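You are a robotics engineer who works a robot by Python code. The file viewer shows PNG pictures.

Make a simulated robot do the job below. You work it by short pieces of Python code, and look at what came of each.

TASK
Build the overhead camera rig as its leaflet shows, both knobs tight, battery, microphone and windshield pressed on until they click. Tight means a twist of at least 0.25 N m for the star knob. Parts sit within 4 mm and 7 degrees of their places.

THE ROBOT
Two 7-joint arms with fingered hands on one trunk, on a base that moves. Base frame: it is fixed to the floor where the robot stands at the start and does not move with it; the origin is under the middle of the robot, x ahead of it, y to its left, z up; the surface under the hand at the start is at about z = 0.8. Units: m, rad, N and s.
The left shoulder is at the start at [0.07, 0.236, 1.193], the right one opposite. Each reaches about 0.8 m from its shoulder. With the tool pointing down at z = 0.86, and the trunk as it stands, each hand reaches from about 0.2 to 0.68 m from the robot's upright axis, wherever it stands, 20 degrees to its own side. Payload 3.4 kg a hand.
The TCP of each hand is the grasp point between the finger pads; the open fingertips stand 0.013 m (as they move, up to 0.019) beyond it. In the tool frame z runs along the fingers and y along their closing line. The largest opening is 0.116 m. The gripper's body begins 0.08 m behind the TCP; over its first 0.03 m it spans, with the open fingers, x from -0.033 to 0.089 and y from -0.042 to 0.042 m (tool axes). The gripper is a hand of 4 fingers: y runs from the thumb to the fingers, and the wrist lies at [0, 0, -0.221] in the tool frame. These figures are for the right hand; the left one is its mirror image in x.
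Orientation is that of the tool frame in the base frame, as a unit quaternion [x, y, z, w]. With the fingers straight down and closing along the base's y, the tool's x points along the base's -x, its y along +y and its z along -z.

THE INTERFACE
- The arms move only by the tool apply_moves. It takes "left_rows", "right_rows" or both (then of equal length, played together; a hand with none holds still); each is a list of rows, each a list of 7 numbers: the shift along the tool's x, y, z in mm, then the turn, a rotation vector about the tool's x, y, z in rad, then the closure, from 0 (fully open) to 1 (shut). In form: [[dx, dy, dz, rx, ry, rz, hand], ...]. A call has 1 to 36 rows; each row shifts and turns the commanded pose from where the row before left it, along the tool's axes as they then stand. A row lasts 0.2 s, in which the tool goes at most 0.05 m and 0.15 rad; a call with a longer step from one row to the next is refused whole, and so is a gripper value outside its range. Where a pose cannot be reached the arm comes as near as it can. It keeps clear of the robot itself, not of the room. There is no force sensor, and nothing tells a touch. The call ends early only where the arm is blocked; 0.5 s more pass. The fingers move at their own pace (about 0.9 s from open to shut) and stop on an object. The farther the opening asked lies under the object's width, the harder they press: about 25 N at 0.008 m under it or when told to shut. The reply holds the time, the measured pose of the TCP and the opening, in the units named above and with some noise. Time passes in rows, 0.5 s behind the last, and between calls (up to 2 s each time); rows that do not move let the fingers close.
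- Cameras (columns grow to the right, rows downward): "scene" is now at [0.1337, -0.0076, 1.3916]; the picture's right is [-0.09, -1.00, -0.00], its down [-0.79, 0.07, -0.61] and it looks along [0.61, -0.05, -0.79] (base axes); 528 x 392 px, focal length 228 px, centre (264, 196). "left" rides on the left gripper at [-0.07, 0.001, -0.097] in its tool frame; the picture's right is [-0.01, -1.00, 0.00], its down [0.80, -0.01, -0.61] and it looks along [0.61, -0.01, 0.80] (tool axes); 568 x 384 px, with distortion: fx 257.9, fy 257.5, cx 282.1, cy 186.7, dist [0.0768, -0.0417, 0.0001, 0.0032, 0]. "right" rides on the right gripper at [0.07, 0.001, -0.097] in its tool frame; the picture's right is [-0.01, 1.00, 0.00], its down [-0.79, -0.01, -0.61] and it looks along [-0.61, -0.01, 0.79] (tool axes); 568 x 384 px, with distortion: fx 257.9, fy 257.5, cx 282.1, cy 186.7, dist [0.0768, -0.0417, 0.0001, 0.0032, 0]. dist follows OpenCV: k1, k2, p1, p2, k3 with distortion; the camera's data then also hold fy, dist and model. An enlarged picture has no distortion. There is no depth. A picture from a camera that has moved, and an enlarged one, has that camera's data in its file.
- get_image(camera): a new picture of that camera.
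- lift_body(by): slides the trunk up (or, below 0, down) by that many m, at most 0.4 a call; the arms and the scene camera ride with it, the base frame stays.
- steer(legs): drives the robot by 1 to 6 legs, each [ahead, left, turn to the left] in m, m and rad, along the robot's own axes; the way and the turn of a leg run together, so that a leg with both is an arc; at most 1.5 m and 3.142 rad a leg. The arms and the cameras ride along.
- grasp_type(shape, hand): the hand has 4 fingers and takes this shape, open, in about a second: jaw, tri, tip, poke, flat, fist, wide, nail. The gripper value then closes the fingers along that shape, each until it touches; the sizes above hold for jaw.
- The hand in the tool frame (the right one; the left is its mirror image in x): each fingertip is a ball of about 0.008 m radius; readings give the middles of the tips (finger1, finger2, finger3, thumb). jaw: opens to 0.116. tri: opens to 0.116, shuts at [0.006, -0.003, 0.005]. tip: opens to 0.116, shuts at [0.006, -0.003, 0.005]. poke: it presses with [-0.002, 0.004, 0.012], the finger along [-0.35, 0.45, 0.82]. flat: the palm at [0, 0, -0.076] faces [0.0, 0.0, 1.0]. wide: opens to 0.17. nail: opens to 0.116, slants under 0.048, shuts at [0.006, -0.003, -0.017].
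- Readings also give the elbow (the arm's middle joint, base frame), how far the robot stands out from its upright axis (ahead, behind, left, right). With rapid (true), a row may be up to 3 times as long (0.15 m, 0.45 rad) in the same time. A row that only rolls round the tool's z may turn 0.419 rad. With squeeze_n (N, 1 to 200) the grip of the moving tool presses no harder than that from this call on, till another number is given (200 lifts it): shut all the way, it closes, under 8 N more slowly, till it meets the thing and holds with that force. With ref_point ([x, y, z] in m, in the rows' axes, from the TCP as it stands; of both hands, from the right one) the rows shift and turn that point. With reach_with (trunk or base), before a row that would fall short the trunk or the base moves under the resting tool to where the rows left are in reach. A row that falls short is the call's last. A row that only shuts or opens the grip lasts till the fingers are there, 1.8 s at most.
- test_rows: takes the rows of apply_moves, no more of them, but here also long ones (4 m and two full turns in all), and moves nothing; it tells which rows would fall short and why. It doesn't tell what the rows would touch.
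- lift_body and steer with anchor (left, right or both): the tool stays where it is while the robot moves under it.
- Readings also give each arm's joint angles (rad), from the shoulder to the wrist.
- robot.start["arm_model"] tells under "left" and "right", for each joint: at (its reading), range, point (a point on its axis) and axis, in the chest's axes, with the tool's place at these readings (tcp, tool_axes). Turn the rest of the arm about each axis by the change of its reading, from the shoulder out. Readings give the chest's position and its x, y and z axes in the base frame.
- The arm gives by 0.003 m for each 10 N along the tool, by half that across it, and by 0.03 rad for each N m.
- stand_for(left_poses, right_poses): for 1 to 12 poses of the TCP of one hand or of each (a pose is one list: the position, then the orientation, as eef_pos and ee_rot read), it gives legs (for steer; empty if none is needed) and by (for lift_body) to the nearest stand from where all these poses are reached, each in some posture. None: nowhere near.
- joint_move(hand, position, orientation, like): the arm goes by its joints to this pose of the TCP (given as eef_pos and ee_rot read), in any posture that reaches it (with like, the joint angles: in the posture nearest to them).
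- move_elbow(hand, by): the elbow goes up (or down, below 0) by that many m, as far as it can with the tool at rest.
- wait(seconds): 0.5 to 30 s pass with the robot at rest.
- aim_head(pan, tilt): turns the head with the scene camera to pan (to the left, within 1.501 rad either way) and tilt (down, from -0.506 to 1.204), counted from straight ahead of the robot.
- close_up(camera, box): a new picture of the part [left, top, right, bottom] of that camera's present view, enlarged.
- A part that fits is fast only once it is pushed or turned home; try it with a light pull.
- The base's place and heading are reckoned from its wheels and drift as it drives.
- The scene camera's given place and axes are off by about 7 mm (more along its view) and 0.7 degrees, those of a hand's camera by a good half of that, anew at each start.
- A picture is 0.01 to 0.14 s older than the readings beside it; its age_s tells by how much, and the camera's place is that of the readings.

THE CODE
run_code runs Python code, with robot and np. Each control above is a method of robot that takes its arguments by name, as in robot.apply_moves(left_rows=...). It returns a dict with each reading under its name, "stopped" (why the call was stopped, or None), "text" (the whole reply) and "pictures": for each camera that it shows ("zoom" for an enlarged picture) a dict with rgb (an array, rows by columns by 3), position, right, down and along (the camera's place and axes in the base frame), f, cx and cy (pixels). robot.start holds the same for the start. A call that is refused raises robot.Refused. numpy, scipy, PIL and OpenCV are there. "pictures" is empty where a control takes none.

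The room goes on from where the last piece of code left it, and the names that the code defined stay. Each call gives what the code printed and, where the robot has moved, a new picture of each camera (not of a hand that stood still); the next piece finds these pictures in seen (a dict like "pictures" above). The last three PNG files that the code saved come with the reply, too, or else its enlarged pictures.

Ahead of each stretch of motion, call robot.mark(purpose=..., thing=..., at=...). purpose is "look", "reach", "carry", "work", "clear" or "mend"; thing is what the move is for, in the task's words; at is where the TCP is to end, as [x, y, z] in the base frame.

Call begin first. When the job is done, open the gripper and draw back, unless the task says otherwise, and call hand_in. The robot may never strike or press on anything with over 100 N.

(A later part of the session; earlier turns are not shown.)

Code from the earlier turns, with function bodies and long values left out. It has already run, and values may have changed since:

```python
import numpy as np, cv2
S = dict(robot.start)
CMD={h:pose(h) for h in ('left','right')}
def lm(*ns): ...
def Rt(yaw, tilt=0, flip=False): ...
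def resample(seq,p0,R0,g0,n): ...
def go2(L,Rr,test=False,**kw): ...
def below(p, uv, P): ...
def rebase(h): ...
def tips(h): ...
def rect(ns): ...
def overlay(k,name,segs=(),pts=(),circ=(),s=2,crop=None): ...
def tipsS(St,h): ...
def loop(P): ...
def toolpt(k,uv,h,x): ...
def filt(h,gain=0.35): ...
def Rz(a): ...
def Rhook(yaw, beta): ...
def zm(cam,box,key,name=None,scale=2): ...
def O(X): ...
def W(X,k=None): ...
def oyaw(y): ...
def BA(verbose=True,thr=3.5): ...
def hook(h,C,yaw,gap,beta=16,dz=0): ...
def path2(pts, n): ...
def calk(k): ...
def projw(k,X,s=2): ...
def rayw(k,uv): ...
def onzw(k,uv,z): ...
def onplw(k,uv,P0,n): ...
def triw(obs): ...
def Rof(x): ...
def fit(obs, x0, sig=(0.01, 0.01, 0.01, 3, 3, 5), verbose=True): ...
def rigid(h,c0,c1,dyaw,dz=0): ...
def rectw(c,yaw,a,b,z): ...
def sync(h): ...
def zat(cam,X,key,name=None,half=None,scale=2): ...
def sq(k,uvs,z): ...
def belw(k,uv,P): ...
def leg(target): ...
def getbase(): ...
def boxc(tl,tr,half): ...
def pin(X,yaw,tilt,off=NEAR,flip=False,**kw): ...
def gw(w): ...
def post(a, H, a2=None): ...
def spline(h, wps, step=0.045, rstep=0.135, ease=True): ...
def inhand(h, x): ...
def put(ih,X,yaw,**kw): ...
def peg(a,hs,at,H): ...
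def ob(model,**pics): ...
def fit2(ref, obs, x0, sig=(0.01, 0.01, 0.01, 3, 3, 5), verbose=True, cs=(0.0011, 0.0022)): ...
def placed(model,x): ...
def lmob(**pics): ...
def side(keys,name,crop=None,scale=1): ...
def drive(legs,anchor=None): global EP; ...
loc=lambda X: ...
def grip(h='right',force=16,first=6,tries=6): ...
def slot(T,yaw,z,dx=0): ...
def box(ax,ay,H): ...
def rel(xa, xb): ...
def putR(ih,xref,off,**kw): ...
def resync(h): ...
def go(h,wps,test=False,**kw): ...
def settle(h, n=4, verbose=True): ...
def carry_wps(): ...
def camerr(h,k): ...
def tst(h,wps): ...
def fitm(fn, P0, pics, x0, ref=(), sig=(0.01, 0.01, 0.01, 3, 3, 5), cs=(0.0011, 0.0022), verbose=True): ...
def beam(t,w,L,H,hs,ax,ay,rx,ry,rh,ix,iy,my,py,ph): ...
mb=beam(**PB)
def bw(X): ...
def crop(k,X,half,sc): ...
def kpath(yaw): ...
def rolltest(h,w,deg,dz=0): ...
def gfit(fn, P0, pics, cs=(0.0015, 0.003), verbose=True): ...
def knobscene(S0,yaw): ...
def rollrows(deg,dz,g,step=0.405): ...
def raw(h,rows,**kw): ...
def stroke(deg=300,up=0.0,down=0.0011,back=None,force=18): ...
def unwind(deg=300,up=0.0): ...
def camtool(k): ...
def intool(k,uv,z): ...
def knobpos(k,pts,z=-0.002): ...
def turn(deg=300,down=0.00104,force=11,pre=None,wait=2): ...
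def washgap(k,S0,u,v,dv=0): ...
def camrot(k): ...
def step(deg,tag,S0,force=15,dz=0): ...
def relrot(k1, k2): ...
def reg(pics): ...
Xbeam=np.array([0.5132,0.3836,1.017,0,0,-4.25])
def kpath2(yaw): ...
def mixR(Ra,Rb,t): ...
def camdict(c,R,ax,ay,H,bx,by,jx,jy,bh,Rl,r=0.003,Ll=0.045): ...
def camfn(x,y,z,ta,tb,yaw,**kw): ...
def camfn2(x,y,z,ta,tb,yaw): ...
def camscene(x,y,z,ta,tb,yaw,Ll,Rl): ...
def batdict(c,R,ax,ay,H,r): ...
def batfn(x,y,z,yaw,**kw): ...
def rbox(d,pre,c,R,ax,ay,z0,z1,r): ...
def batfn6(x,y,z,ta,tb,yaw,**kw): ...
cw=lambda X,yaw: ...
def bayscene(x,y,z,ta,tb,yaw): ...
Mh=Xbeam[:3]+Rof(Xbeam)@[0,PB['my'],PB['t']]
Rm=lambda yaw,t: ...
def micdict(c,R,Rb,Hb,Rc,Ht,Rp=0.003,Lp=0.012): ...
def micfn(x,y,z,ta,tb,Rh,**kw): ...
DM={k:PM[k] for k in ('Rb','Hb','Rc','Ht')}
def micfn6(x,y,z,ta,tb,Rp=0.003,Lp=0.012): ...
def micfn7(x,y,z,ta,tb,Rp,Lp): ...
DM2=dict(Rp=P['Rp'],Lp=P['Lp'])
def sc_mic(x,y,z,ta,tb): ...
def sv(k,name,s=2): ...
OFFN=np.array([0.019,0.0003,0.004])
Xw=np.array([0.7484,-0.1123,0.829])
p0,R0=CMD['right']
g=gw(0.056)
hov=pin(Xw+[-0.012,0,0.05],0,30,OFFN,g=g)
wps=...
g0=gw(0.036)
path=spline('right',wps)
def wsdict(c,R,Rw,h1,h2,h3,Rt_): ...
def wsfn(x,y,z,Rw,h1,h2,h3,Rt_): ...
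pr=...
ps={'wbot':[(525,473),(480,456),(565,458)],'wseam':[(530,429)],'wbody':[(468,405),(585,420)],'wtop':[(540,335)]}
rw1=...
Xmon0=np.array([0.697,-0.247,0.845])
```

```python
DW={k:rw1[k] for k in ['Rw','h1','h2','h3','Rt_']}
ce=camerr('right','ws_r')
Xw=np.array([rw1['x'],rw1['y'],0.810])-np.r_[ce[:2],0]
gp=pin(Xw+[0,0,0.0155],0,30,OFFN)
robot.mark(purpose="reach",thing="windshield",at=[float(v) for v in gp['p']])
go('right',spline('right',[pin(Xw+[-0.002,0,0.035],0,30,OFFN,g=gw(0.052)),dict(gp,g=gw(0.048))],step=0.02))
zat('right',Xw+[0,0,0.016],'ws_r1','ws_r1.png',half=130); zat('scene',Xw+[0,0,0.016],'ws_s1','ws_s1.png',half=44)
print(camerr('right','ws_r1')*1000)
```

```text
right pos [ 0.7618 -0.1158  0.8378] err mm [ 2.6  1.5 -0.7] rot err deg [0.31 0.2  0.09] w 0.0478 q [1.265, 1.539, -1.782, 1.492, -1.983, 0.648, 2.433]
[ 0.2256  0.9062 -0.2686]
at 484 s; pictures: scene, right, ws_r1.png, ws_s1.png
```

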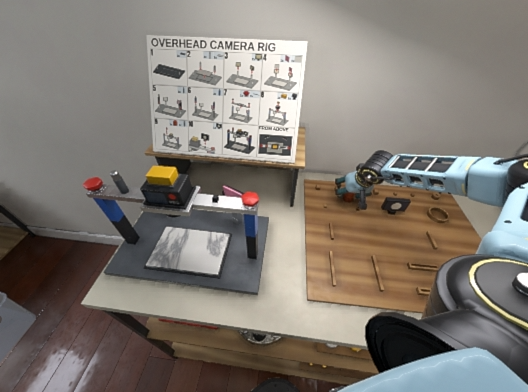

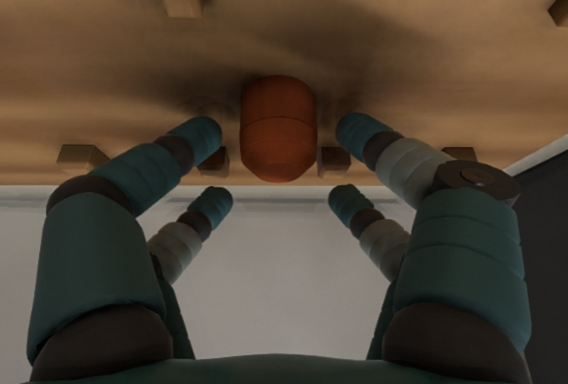

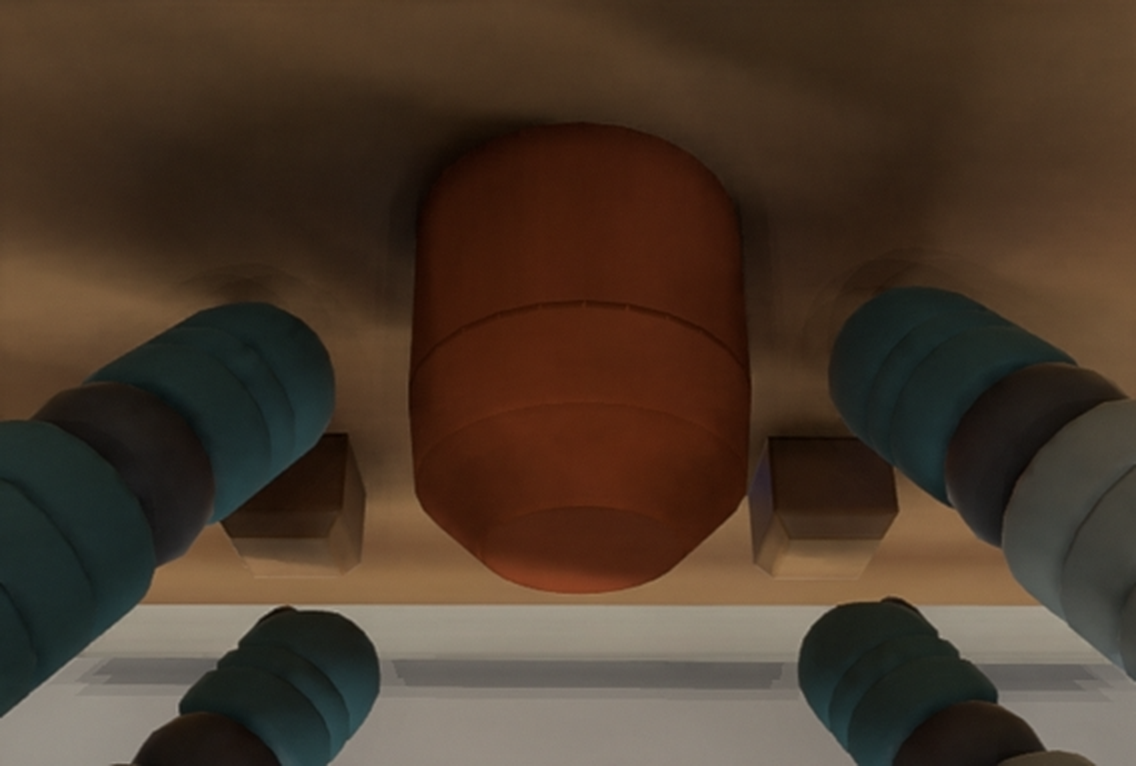

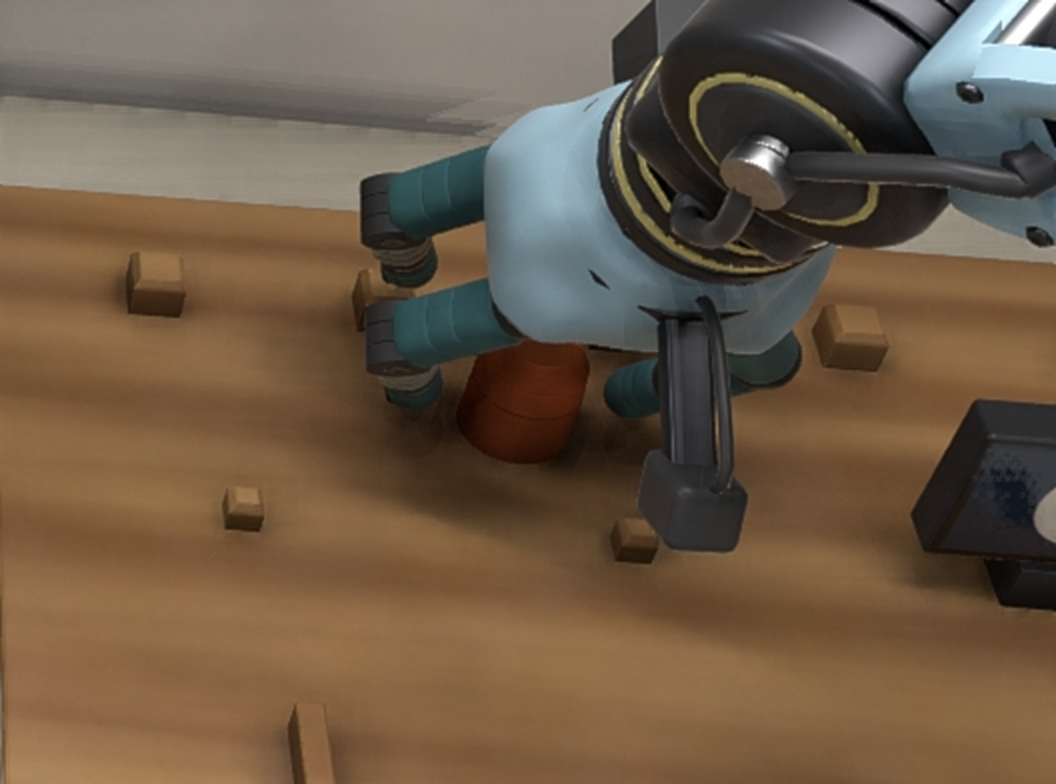

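```python
def ws5(x,y,z,ta,tb): return wsdict(np.array([x,y,z]),Rof(np.array([0,0,0,ta,tb,0.])),**DW)
pr1={'wbot':[(582,122),(500,137),(665,138)],'wseam':[(585,302),(500,316),(672,317),(430,352),(735,355)],'wtop':[(583,507),(575,593)],'wbody':[(416,240),(410,380),(743,240),(750,380)]}
r2=gfit(ws5,dict(x=(0.748,0.02),y=(-0.112,0.02),z=(0.810,0.01),ta=(0,0.5),tb=(0,0.5)),{'ws_r1':pr1},cs=(1e-5,1e-5))
ce=camerr('right','ws_r1')
c=O([r2['x'],r2['y'],r2['z']])-ce
p,R=CMD['right']; tp=np.array(S['right_fingertips']); mid=p+R@((tp[0]+tp[3])/2)
print((mid-c)*1000, tp)
```

```text
{'x': (747.7, 0.3), 'y': (-113.5, 0.1), 'z': (810.1, 0.3), 'ta': (0.1, 0.33), 'tb': (0.08, 0.36)}
  rms 1.3 big []
[ 1.4275 -0.0537 14.9171] [[ 0.0183  0.0322  0.0052]
 [-0.019   0.0317  0.0054]
 [-0.0189 -0.0319  0.004 ]
 [ 0.0176 -0.0316  0.0044]]
at 484 s; pictures: none, as the robot has not moved
```

```python
grip('right',22,first=3)
p,R=CMD['right']
robot.mark(purpose="carry",thing="windshield",at=[float(v) for v in p+[0,0,0.04]])
go('right',[dict(p=p+[0,0,0.008],n=1),dict(p=p+[0,0,0.022],n=1),dict(p=p+[0,0,0.04],n=1)])
zat('right',Xw+[0,0,0.056],'ws_r2','ws_r2.png',half=110); zat('scene',Xw+[0,0,0.04],'ws_s2','ws_s2.png',half=44)
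print(camerr('right','ws_r2')*1000,S['right_fingertips'])
```

```text
right pos [ 0.7618 -0.1157  0.8378] err mm [ 2.6  1.6 -0.7] rot err deg [0.31 0.2  0.09] w 0.0203 q [1.265, 1.539, -1.782, 1.492, -1.983, 0.649, 2.433]
grip after 2 [[0.0192, 0.0201, 0.0042], [-0.02, 0.003, 0.002], [-0.0192, -0.0075, 0.0027], [0.0179, -0.0197, 0.0032]]
right pos [ 0.7584 -0.1165  0.8775] err mm [-0.8  0.8 -1. ] rot err deg [0.31 0.2  0.09] w 0.0203 q [1.311, 1.609, -1.709, 1.564, -1.951, 0.759, 2.37]
[0.0256 0.6062 0.3314] [[0.0192, 0.0201, 0.0042], [-0.02, 0.003, 0.002], [-0.0192, -0.0075, 0.0027], [0.0179, -0.0197, 0.0032]]
at 489 s; pictures: scene, right, ws_r2.png, ws_s2.png
```

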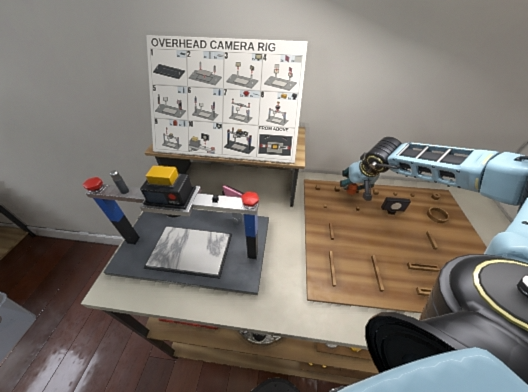

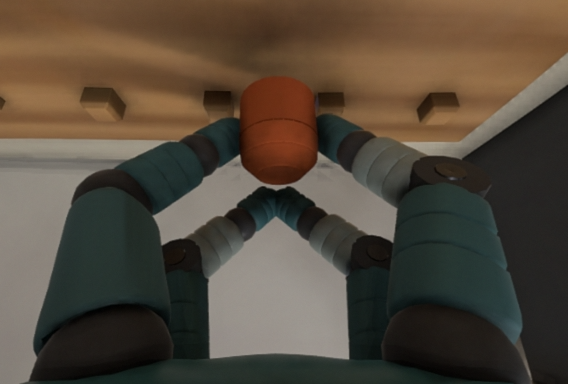

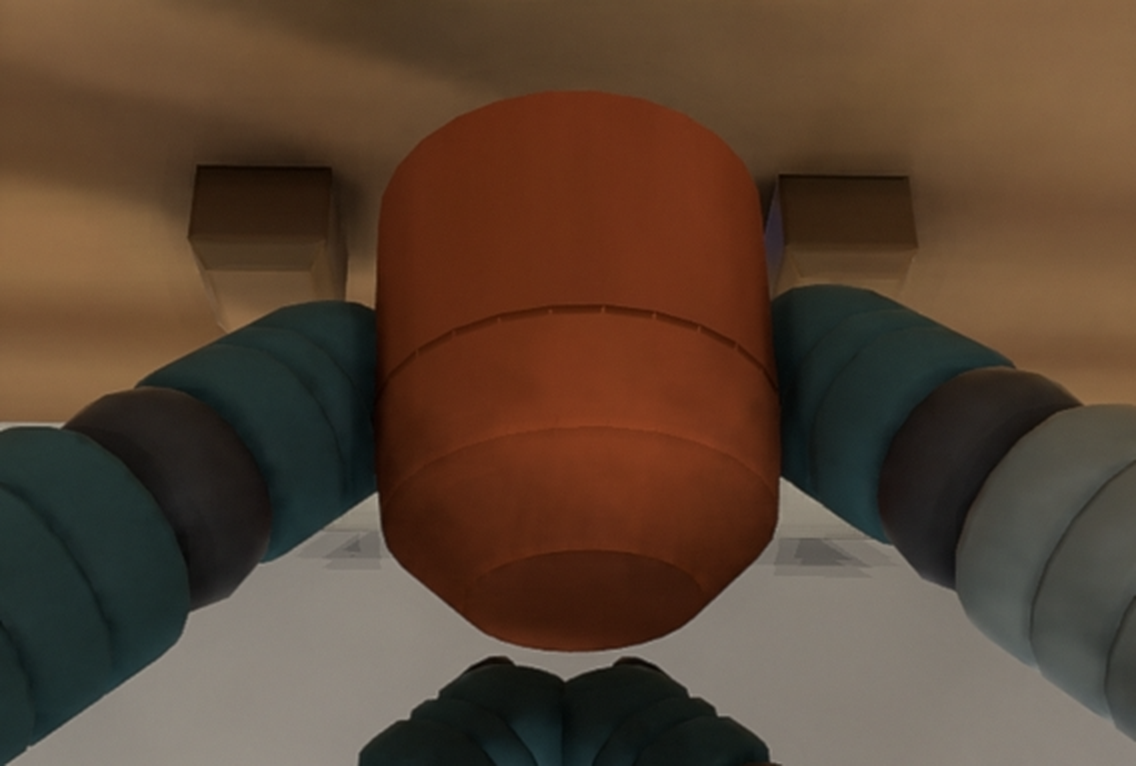

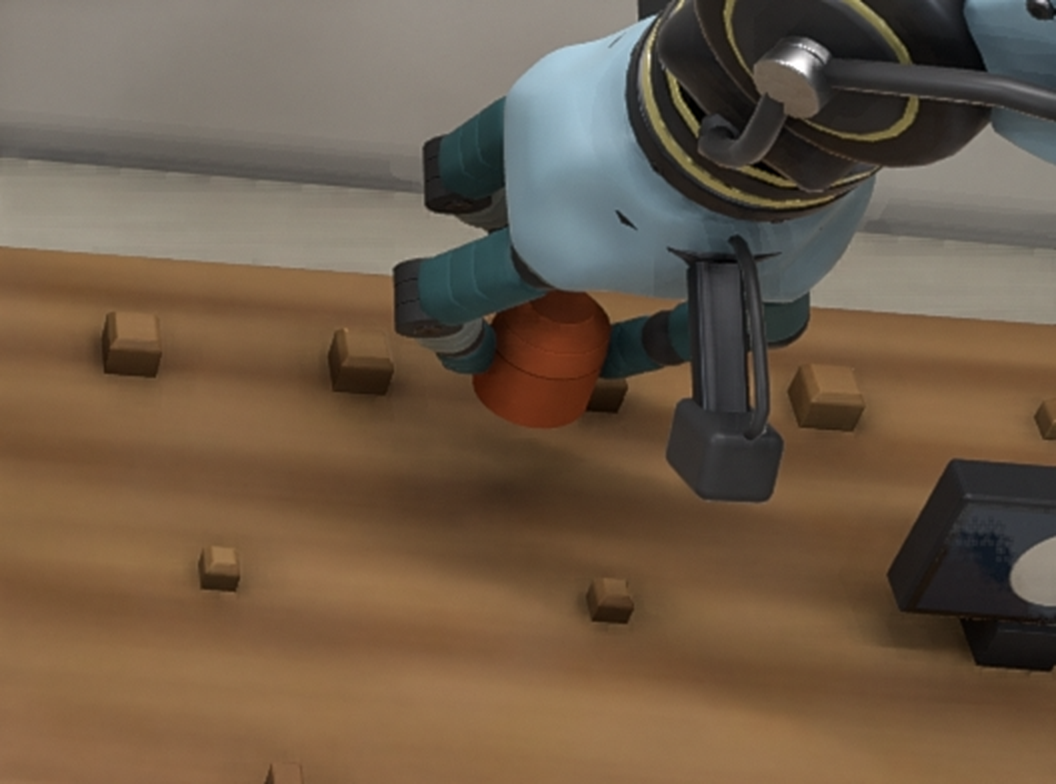

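```python
pr2={'wbot':[(578,90),(480,108),(675,110)],'wseam':[(585,305),(498,317),(675,317),(418,352),(740,347)],'wtop':[(588,550),(570,651)],'wbody':[(380,240),(376,420),(763,240),(778,420)]}
r3=gfit(ws5,dict(x=(0.748,0.02),y=(-0.112,0.02),z=(0.850,0.01),ta=(0,5),tb=(0,5)),{'ws_r2':pr2},cs=(1e-5,1e-5))
ce=camerr('right','ws_r2')
xw=np.array([r3['x']-ce[0],r3['y']-ce[1],r3['z']-ce[2],r3['ta'],r3['tb'],0.])
ihw=inhand('right',xw); print(ihw)
Xws=np.array([Mh[0],Mh[1],Mh[2]+DM['Hb'],0,0,35.])
hov=putR(ihw,Xws,[0,0,0.028]); print(W(hov['p']))
wps=[dict(p=O([0.715,-0.10,0.97]),R=Rt(oyaw(2),30)),dict(p=O([0.61,0.06,1.14]),R=Rt(oyaw(12),30)),dict(p=O([0.55,0.32,1.20]),R=Rt(oyaw(26),30)),dict(p=hov['p']+[0,-0.025,0.04],R=hov['R']),hov]
path=spline('right',wps); print(len(path),[np.round(W(w['p']),3).tolist() for w in path])
go('right',path+[putR(ihw,Xws,[0,0,-0.007])],test=True)
zat('scene',Mh+[0,0,0.03],'mf_s','mf_s.png',half=44)
```

```text
{'x': (747.6, 0.3), 'y': (-114.2, 0.1), 'z': (851.7, 0.3), 'ta': (-1.1, 0.42), 'tb': (0.03, 0.48)}
  rms 1.3 big []
(array([ 0.0261, -0.    ,  0.0162]), array([[-0.8657,  0.0096, -0.5004],
       [-0.    ,  0.9998,  0.0191],
       [ 0.5005,  0.0166, -0.8656]]))
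[0.5335 0.5013 1.1257]
21 [[0.753, -0.114, 0.897], [0.736, -0.109, 0.93], [0.717, -0.101, 0.966], [0.698, -0.088, 1.0], [0.679, -0.067, 1.033], [0.66, -0.04, 1.066], [0.642, -0.009, 1.095], [0.625, 0.024, 1.12], [0.611, 0.057, 1.139], [0.599, 0.092, 1.153], [0.588, 0.13, 1.166], [0.577, 0.171, 1.178], [0.568, 0.214, 1.188], [0.56, 0.258, 1.196], [0.553, 0.301, 1.2], [0.547, 0.344, 1.199], [0.541, 0.389, 1.193], [0.536, 0.434, 1.183], [0.534, 0.47, 1.169], [0.534, 0.492, 1.145], [0.533, 0.501, 1.126]]
22 every row is in reach
at 489 s; pictures: scene, mf_s.png
```

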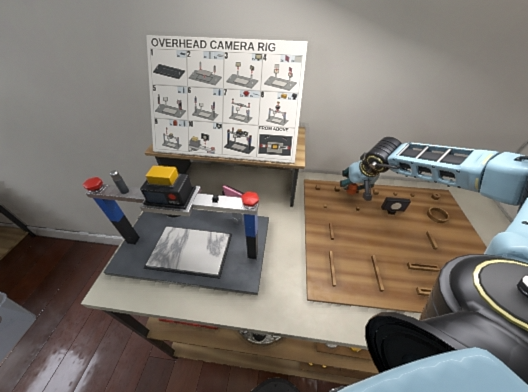

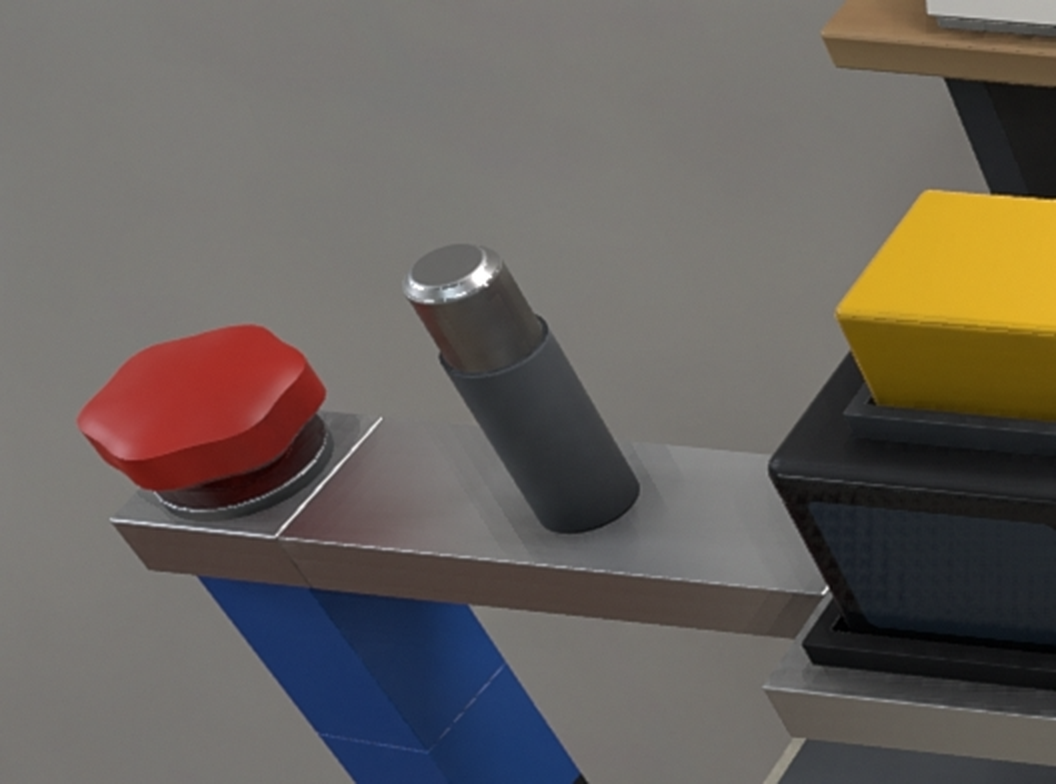

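```python
robot.mark(purpose="carry",thing="windshield",at=[float(v) for v in putR(ihw,Xws,[0,0,0])['p']])
go('right',path)
Xz=Mh+np.array([0,0,0.058])
zat('left',Xz,'wp_l','wp_l.png',half=62); zat('scene',Xz-[0,0,0.01],'wp_s','wp_s.png',half=44); zat('right',Xz,'wp_r','wp_r.png',half=170)
print(S['right_fingertips'])
```

```text
right pos [0.5313 0.4985 1.1265] err mm [-3.2 -1.7  0.8] rot err deg [0.05 0.06 0.25] w 0.0197 q [1.714, 0.07, -1.358, 1.108, -1.984, 1.541, 2.583]
[[0.0186, 0.0194, 0.0037], [-0.02, 0.003, 0.002], [-0.0192, -0.0075, 0.0027], [0.0179, -0.0193, 0.0039]]
at 494 s; pictures: scene, right, wp_l.png, wp_s.png, wp_r.png
```

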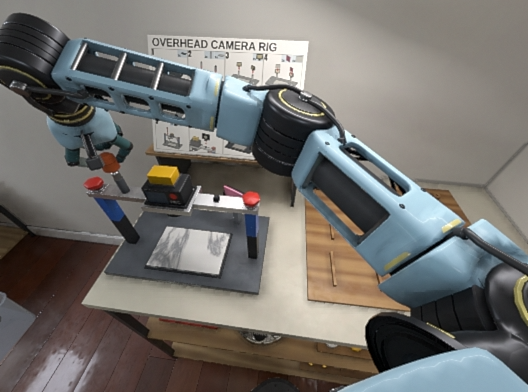

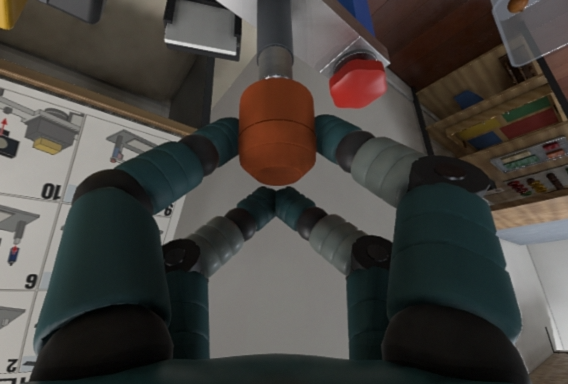

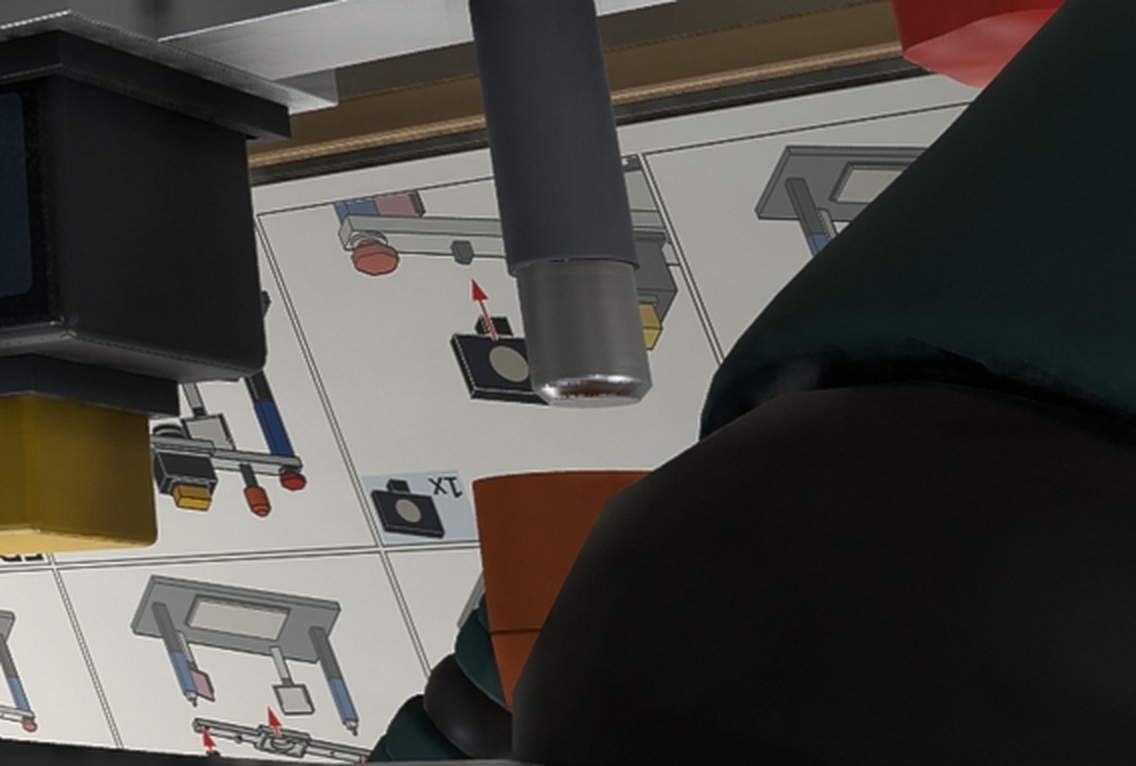

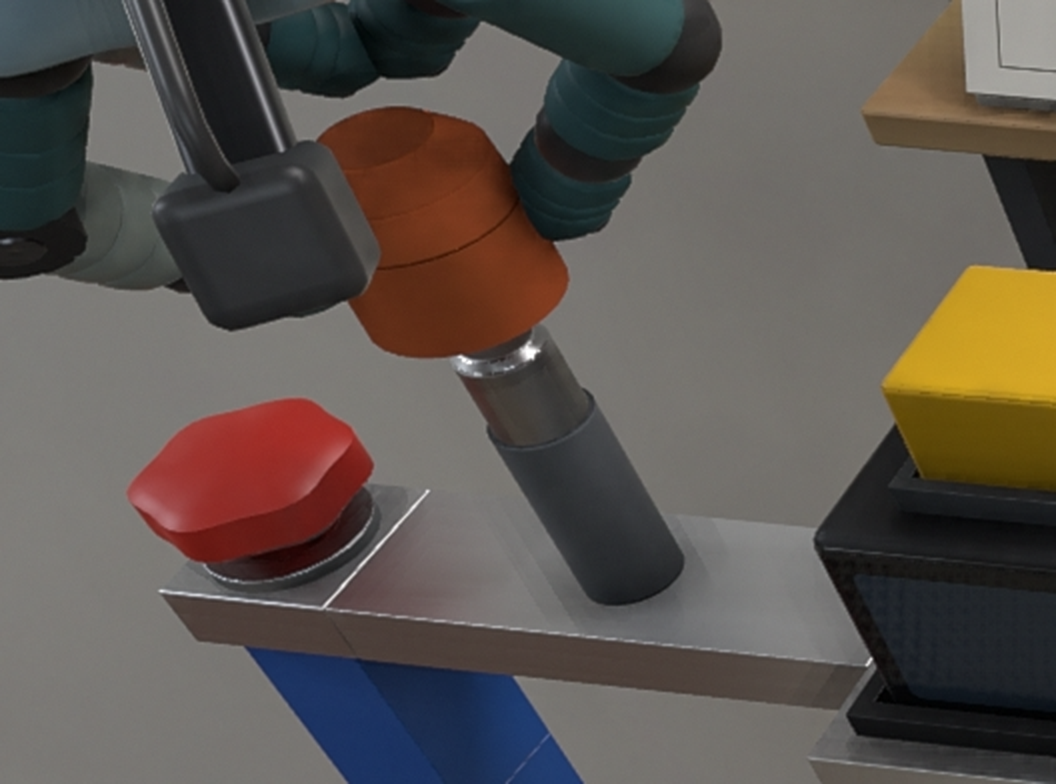

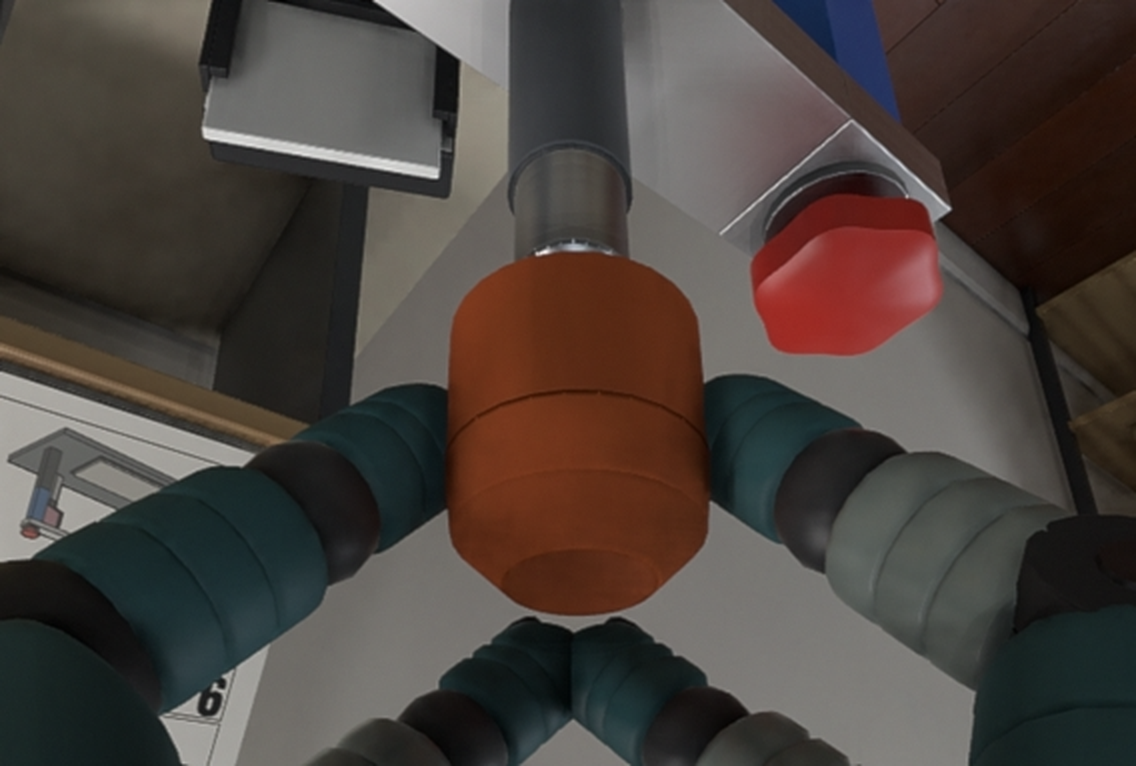

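```python
def sc_ws(x,y,z,ta,tb,mx,my,ma,mb_):
    d={k:np.array(v) for k,v in placed(mb,Xbeam).items()}
    d.update(micfn7(mx,my,Mh[2],ma,mb_,**DM2)); d.update(ws5(x,y,z,ta,tb)); return d
pl={'body':[(471,10),(505,240),(596,10),(633,230)],'btop':[(575,258)],'cap':[(519,300),(531,380),(639,290),(651,380)],'cFL':(162,38),
    'wbody':[(475,490),(491,630)],'wbot':[(580,470),(520,473),(640,471)],'wseam':[(520,630)]}
ps={'eLF':(162,592),'eLFb':(199,640),'sLF':(325,607),'sLB':(429,490),'cFL':(866,665),
    'body':[(500,455),(580,585),(605,418),(675,540)],'bbot':[(615,603),(665,589)],'btop':[(525,450),(570,434)],'cap':[(468,393),(560,352)],
    'wbot':[(425,357),(480,350),(535,324),(565,290)],'wseam':[(400,266),(460,248),(505,219)],'wbody':[(362,327),(545,232),(505,165)],'wtop':[(400,106),(434,125),(375,166)]}
pr={'sLF':(853,120),'sLB':(722,235),'eLF':(951,209),'body':[(510,20),(508,170),(623,20),(631,170)],'btop':[(570,142),(525,159),(615,160)],'cap':[(515,235),(629,235)],
    'wbot':[(573,252),(510,266),(640,264)],'wseam':[(575,391),(510,401),(640,400),(465,424),(692,424)],'wbody':[(451,340),(446,470),(700,340),(709,470)],'wtop':[(580,549),(578,614)]}
P0=dict(x=(Mh[0],0.02),y=(Mh[1],0.02),z=(1.099,0.02),ta=(0,5),tb=(0,5),mx=(Mh[0],0.0005),my=(Mh[1],0.0005),ma=(0,2),mb_=(0,2))
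r4=gfit(sc_ws,P0,{'wp_l':pl,'wp_s':ps,'wp_r':pr})
mtop=micfn7(r4['mx'],r4['my'],Mh[2],r4['ma'],r4['mb_'],**DM2)['mtop']; print(mtop)
```

```text
{'x': (513.8, 0.3), 'y': (489.1, 0.2), 'z': (1099.1, 0.2), 'ta': (2.69, 0.33), 'tb': (-0.54, 0.4), 'mx': (514.8, 0.2), 'my': (491.0, 0.2), 'ma': (0.78, 0.21), 'mb_': (0.64, 0.27)}
  rms 8.4 big [(('wp_l', 'body'), [9.0]), (('wp_l', 'body'), [6.0]), (('wp_l', 'btop'), [10.0]), (('wp_l', 'cap'), [5.0]), (('wp_l', 'cap'), [4.0]), (('wp_l', 'cFL'), [-30.0, -6.0]), (('wp_l', 'wbody'), [5.0]), (('wp_s', 'eLFb'), [7.0, 0.0]), (('wp_s', 'sLF'), [6.0, -9.0]), (('wp_s', 'sLB'), [-5.0, -12.0]), (('wp_s', 'cFL'), [-31.0, 48.0]), (('wp_s', 'body'), [-4.0]), (('wp_s', 'body'), [-8.0]), (('wp_s', 'body'), [-6.0]), (('wp_s', 'btop'), [4.0]), (('wp_s', 'wtop'), [4.0]), (('wp_r', 'sLF'), [-7.0, 11.0]), (('wp_r', 'sLB'), [-2.0, 7.0]), (('wp_r', 'eLF'), [-4.0, 3.0]), (('wp_r', 'btop'), [-7.0]), (('wp_r', 'btop'), [-4.0]), (('wp_r', 'btop'), [-8.0]), (('wp_r', 'wbot'), [-4.0]), (('wp_r', 'wbot'), [-5.0]), (('wp_r', 'wbody'), [-5.0]), (('wp_r', 'wtop'), [-4.0])]
[0.5154 0.4903 1.0878]
at 494 s; pictures: none, as the robot has not moved
```

```python
pl.pop('cFL'); ps.pop('cFL'); ps['rFL']=(866,665); ps['cFL']=(810,759); pl['rFL']=(162,38)
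r4=gfit(sc_ws,P0,{'wp_l':pl,'wp_s':ps,'wp_r':pr})
mtop=micfn7(r4['mx'],r4['my'],Mh[2],r4['ma'],r4['mb_'],**DM2)['mtop']; print(mtop)
pl3=dict(pl); pl3.pop('rFL'); ps3={k:v for k,v in ps.items() if k not in('rFL','cFL')}
r5=gfit(sc_ws,P0,{'wp_l':pl3,'wp_s':ps3,'wp_r':pr})
mtop5=micfn7(r5['mx'],r5['my'],Mh[2],r5['ma'],r5['mb_'],**DM2)['mtop']; print(mtop5)
```

```text
{'x': (515.4, 0.3), 'y': (487.9, 0.2), 'z': (1101.2, 0.2), 'ta': (1.18, 0.35), 'tb': (0.1, 0.38), 'mx': (517.1, 0.2), 'my': (489.8, 0.2), 'ma': (0.23, 0.21), 'mb_': (0.8, 0.28)}
  rms 7.7 big [(('wp_l', 'body'), [13.0]), (('wp_l', 'body'), [8.0]), (('wp_l', 'body'), [5.0]), (('wp_l', 'cap'), [8.0]), (('wp_l', 'cap'), [6.0]), (('wp_l', 'wbody'), [-4.0]), (('wp_l', 'wbot'), [-5.0]), (('wp_l', 'wbot'), [-4.0]), (('wp_l', 'wseam'), [18.0]), (('wp_l', 'rFL'), [-42.0, 14.0]), (('wp_s', 'sLF'), [-2.0, -4.0]), (('wp_s', 'sLB'), [-5.0, -6.0]), (('wp_s', 'body'), [-4.0]), (('wp_s', 'body'), [-5.0]), (('wp_s', 'bbot'), [-7.0]), (('wp_s', 'bbot'), [-8.0]), (('wp_s', 'btop'), [-4.0]), (('wp_s', 'btop'), [-7.0]), (('wp_s', 'wtop'), [4.0]), (('wp_s', 'rFL'), [-17.0, 27.0]), (('wp_s', 'cFL'), [2.0, -20.0]), (('wp_r', 'sLF'), [-2.0, 9.0]), (('wp_r', 'sLB'), [2.0, 5.0]), (('wp_r', 'btop'), [-9.0]), (('wp_r', 'btop'), [-6.0]), (('wp_r', 'btop'), [-7.0])]
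[0.5179 0.4895 1.0878]
{'x': (519.8, 0.3), 'y': (492.7, 0.3), 'z': (1099.4, 0.2), 'ta': (0.6, 0.35), 'tb': (0.48, 0.37), 'mx': (521.7, 0.3), 'my': (493.7, 0.2), 'ma': (0.05, 0.22), 'mb_': (0.06, 0.28)}
  rms 1.6 big [(('wp_l', 'wbot'), [-5.0]), (('wp_l', 'wseam'), [8.0])]
[0.5218 0.4937 1.0878]
at 494 s; pictures: none, as the robot has not moved
```

```python
xw=np.array([r5['x'],r5['y'],r5['z'],r5['ta'],r5['tb'],35.])
ihw=inhand('right',xw); Xws=np.array([mtop5[0],mtop5[1],Mh[2]+DM['Hb'],0,0,35.])
go('right',[putR(ihw,Xws,[0,0,0.0185],n=3)])
zat('left',Xz-[0,0,0.015],'wq_l','wq_l.png',half=62); zat('scene',Xz-[0,0,0.01],'wq_s','wq_s.png',half=44); zat('right',Xz,'wq_r','wq_r.png',half=130)
print(S['right_fingertips'])
```

```text
right pos [0.5339 0.5011 1.1167] err mm [-2.3 -0.3  1.3] rot err deg [0.11 0.02 0.05] w 0.0197 q [1.7, 0.065, -1.374, 1.103, -1.998, 1.531, 2.583]
[[0.0186, 0.0194, 0.0037], [-0.02, 0.003, 0.002], [-0.0192, -0.0075, 0.0027], [0.0179, -0.0193, 0.0039]]
at 496 s; pictures: scene, right, wq_l.png, wq_s.png, wq_r.png
```

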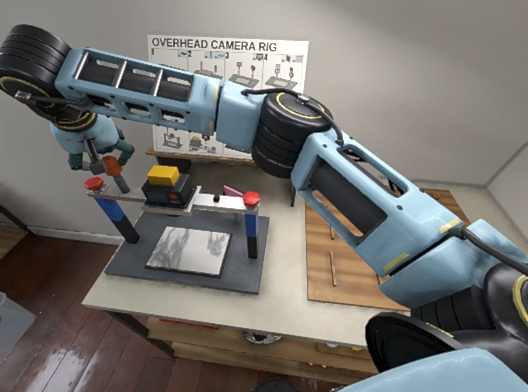

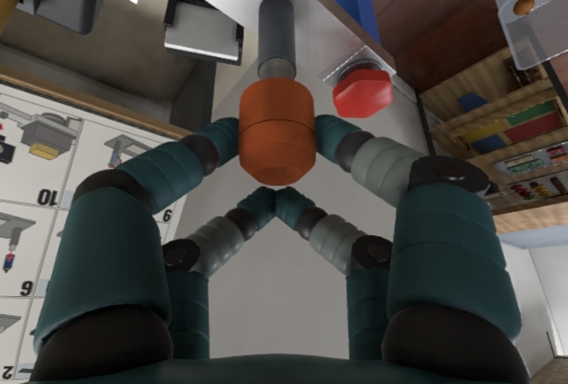

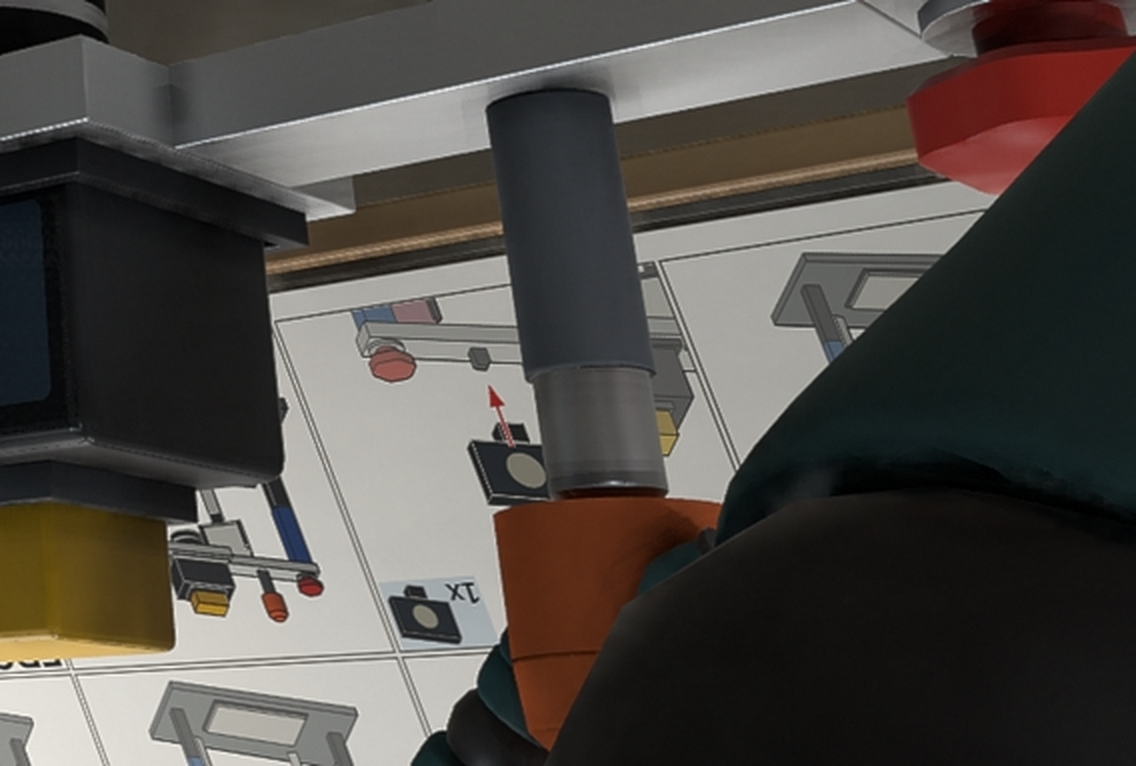

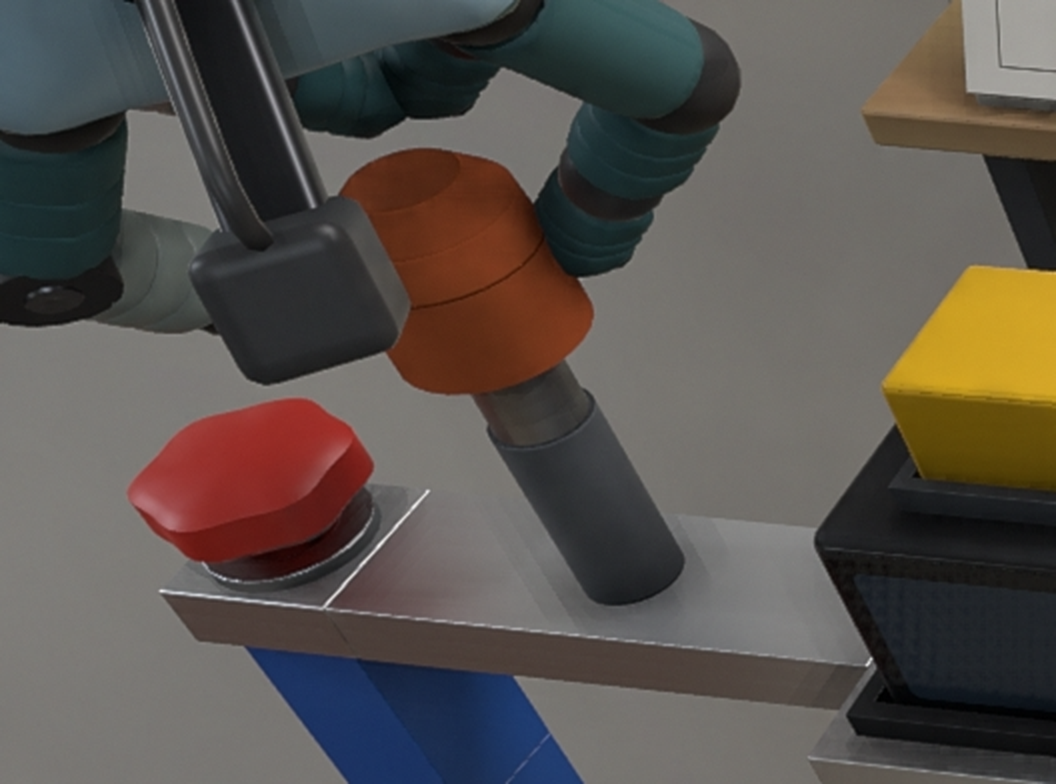

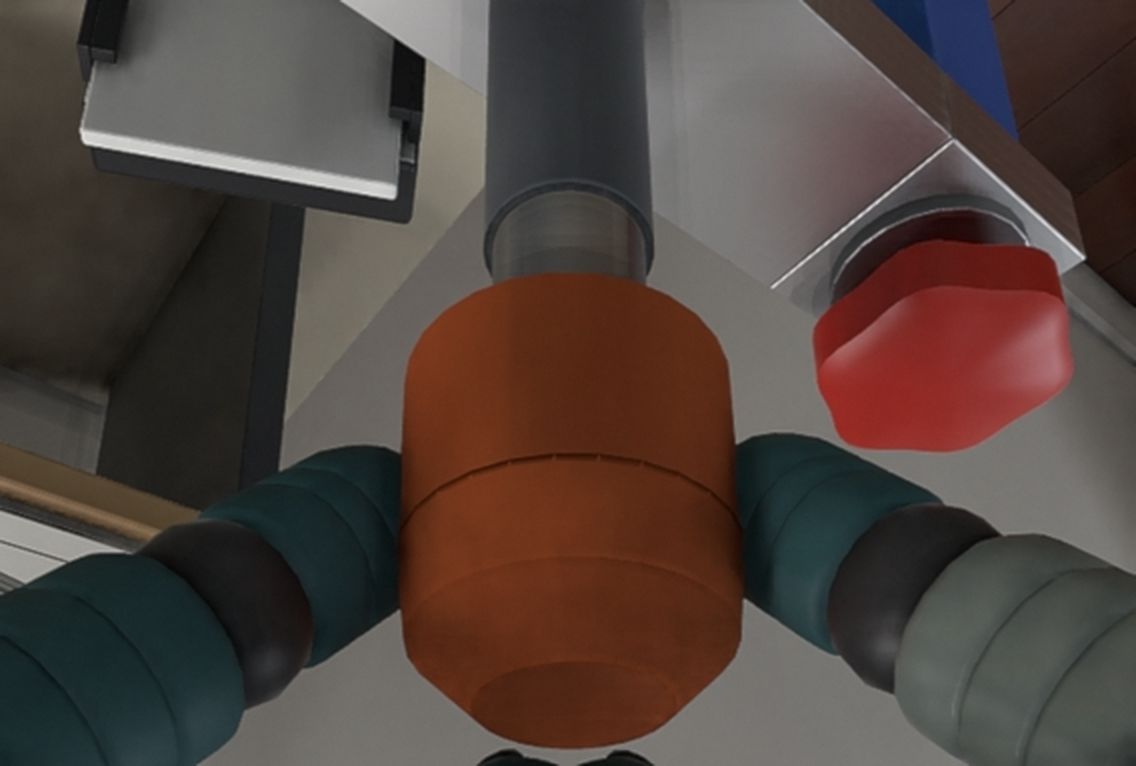

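```python
robot.mark(purpose="work",thing="windshield",at=[float(v) for v in putR(ihw,Xws,[0,0,0])['p']])
go('right',[putR(ihw,Xws,[0,0,0.012],n=2),putR(ihw,Xws,[0,0,0.0],n=3)])
zat('left',Xz-[0,0,0.025],'wr_l','wr_l.png',half=55); zat('scene',Xz-[0,0,0.01],'wr_s','wr_s.png',half=44); zat('right',Xz-[0,0,0.015],'wr_r','wr_r.png',half=130)
print(S['right_fingertips'],camerr('right','wr_r')*1000)
```

```text
right pos [0.5337 0.5012 1.1   ] err mm [-2.5 -0.2  3.1] rot err deg [ 0.14 -0.09  0.04] w 0.0197 q [1.67, 0.077, -1.391, 1.129, -2.016, 1.506, 2.604]
[[0.0186, 0.0194, 0.0037], [-0.02, 0.003, 0.002], [-0.0192, -0.0075, 0.0027], [0.0179, -0.0193, 0.0039]] [-1.1697  0.109   3.0667]
at 497 s; pictures: scene, right, wr_l.png, wr_s.png, wr_r.png
```

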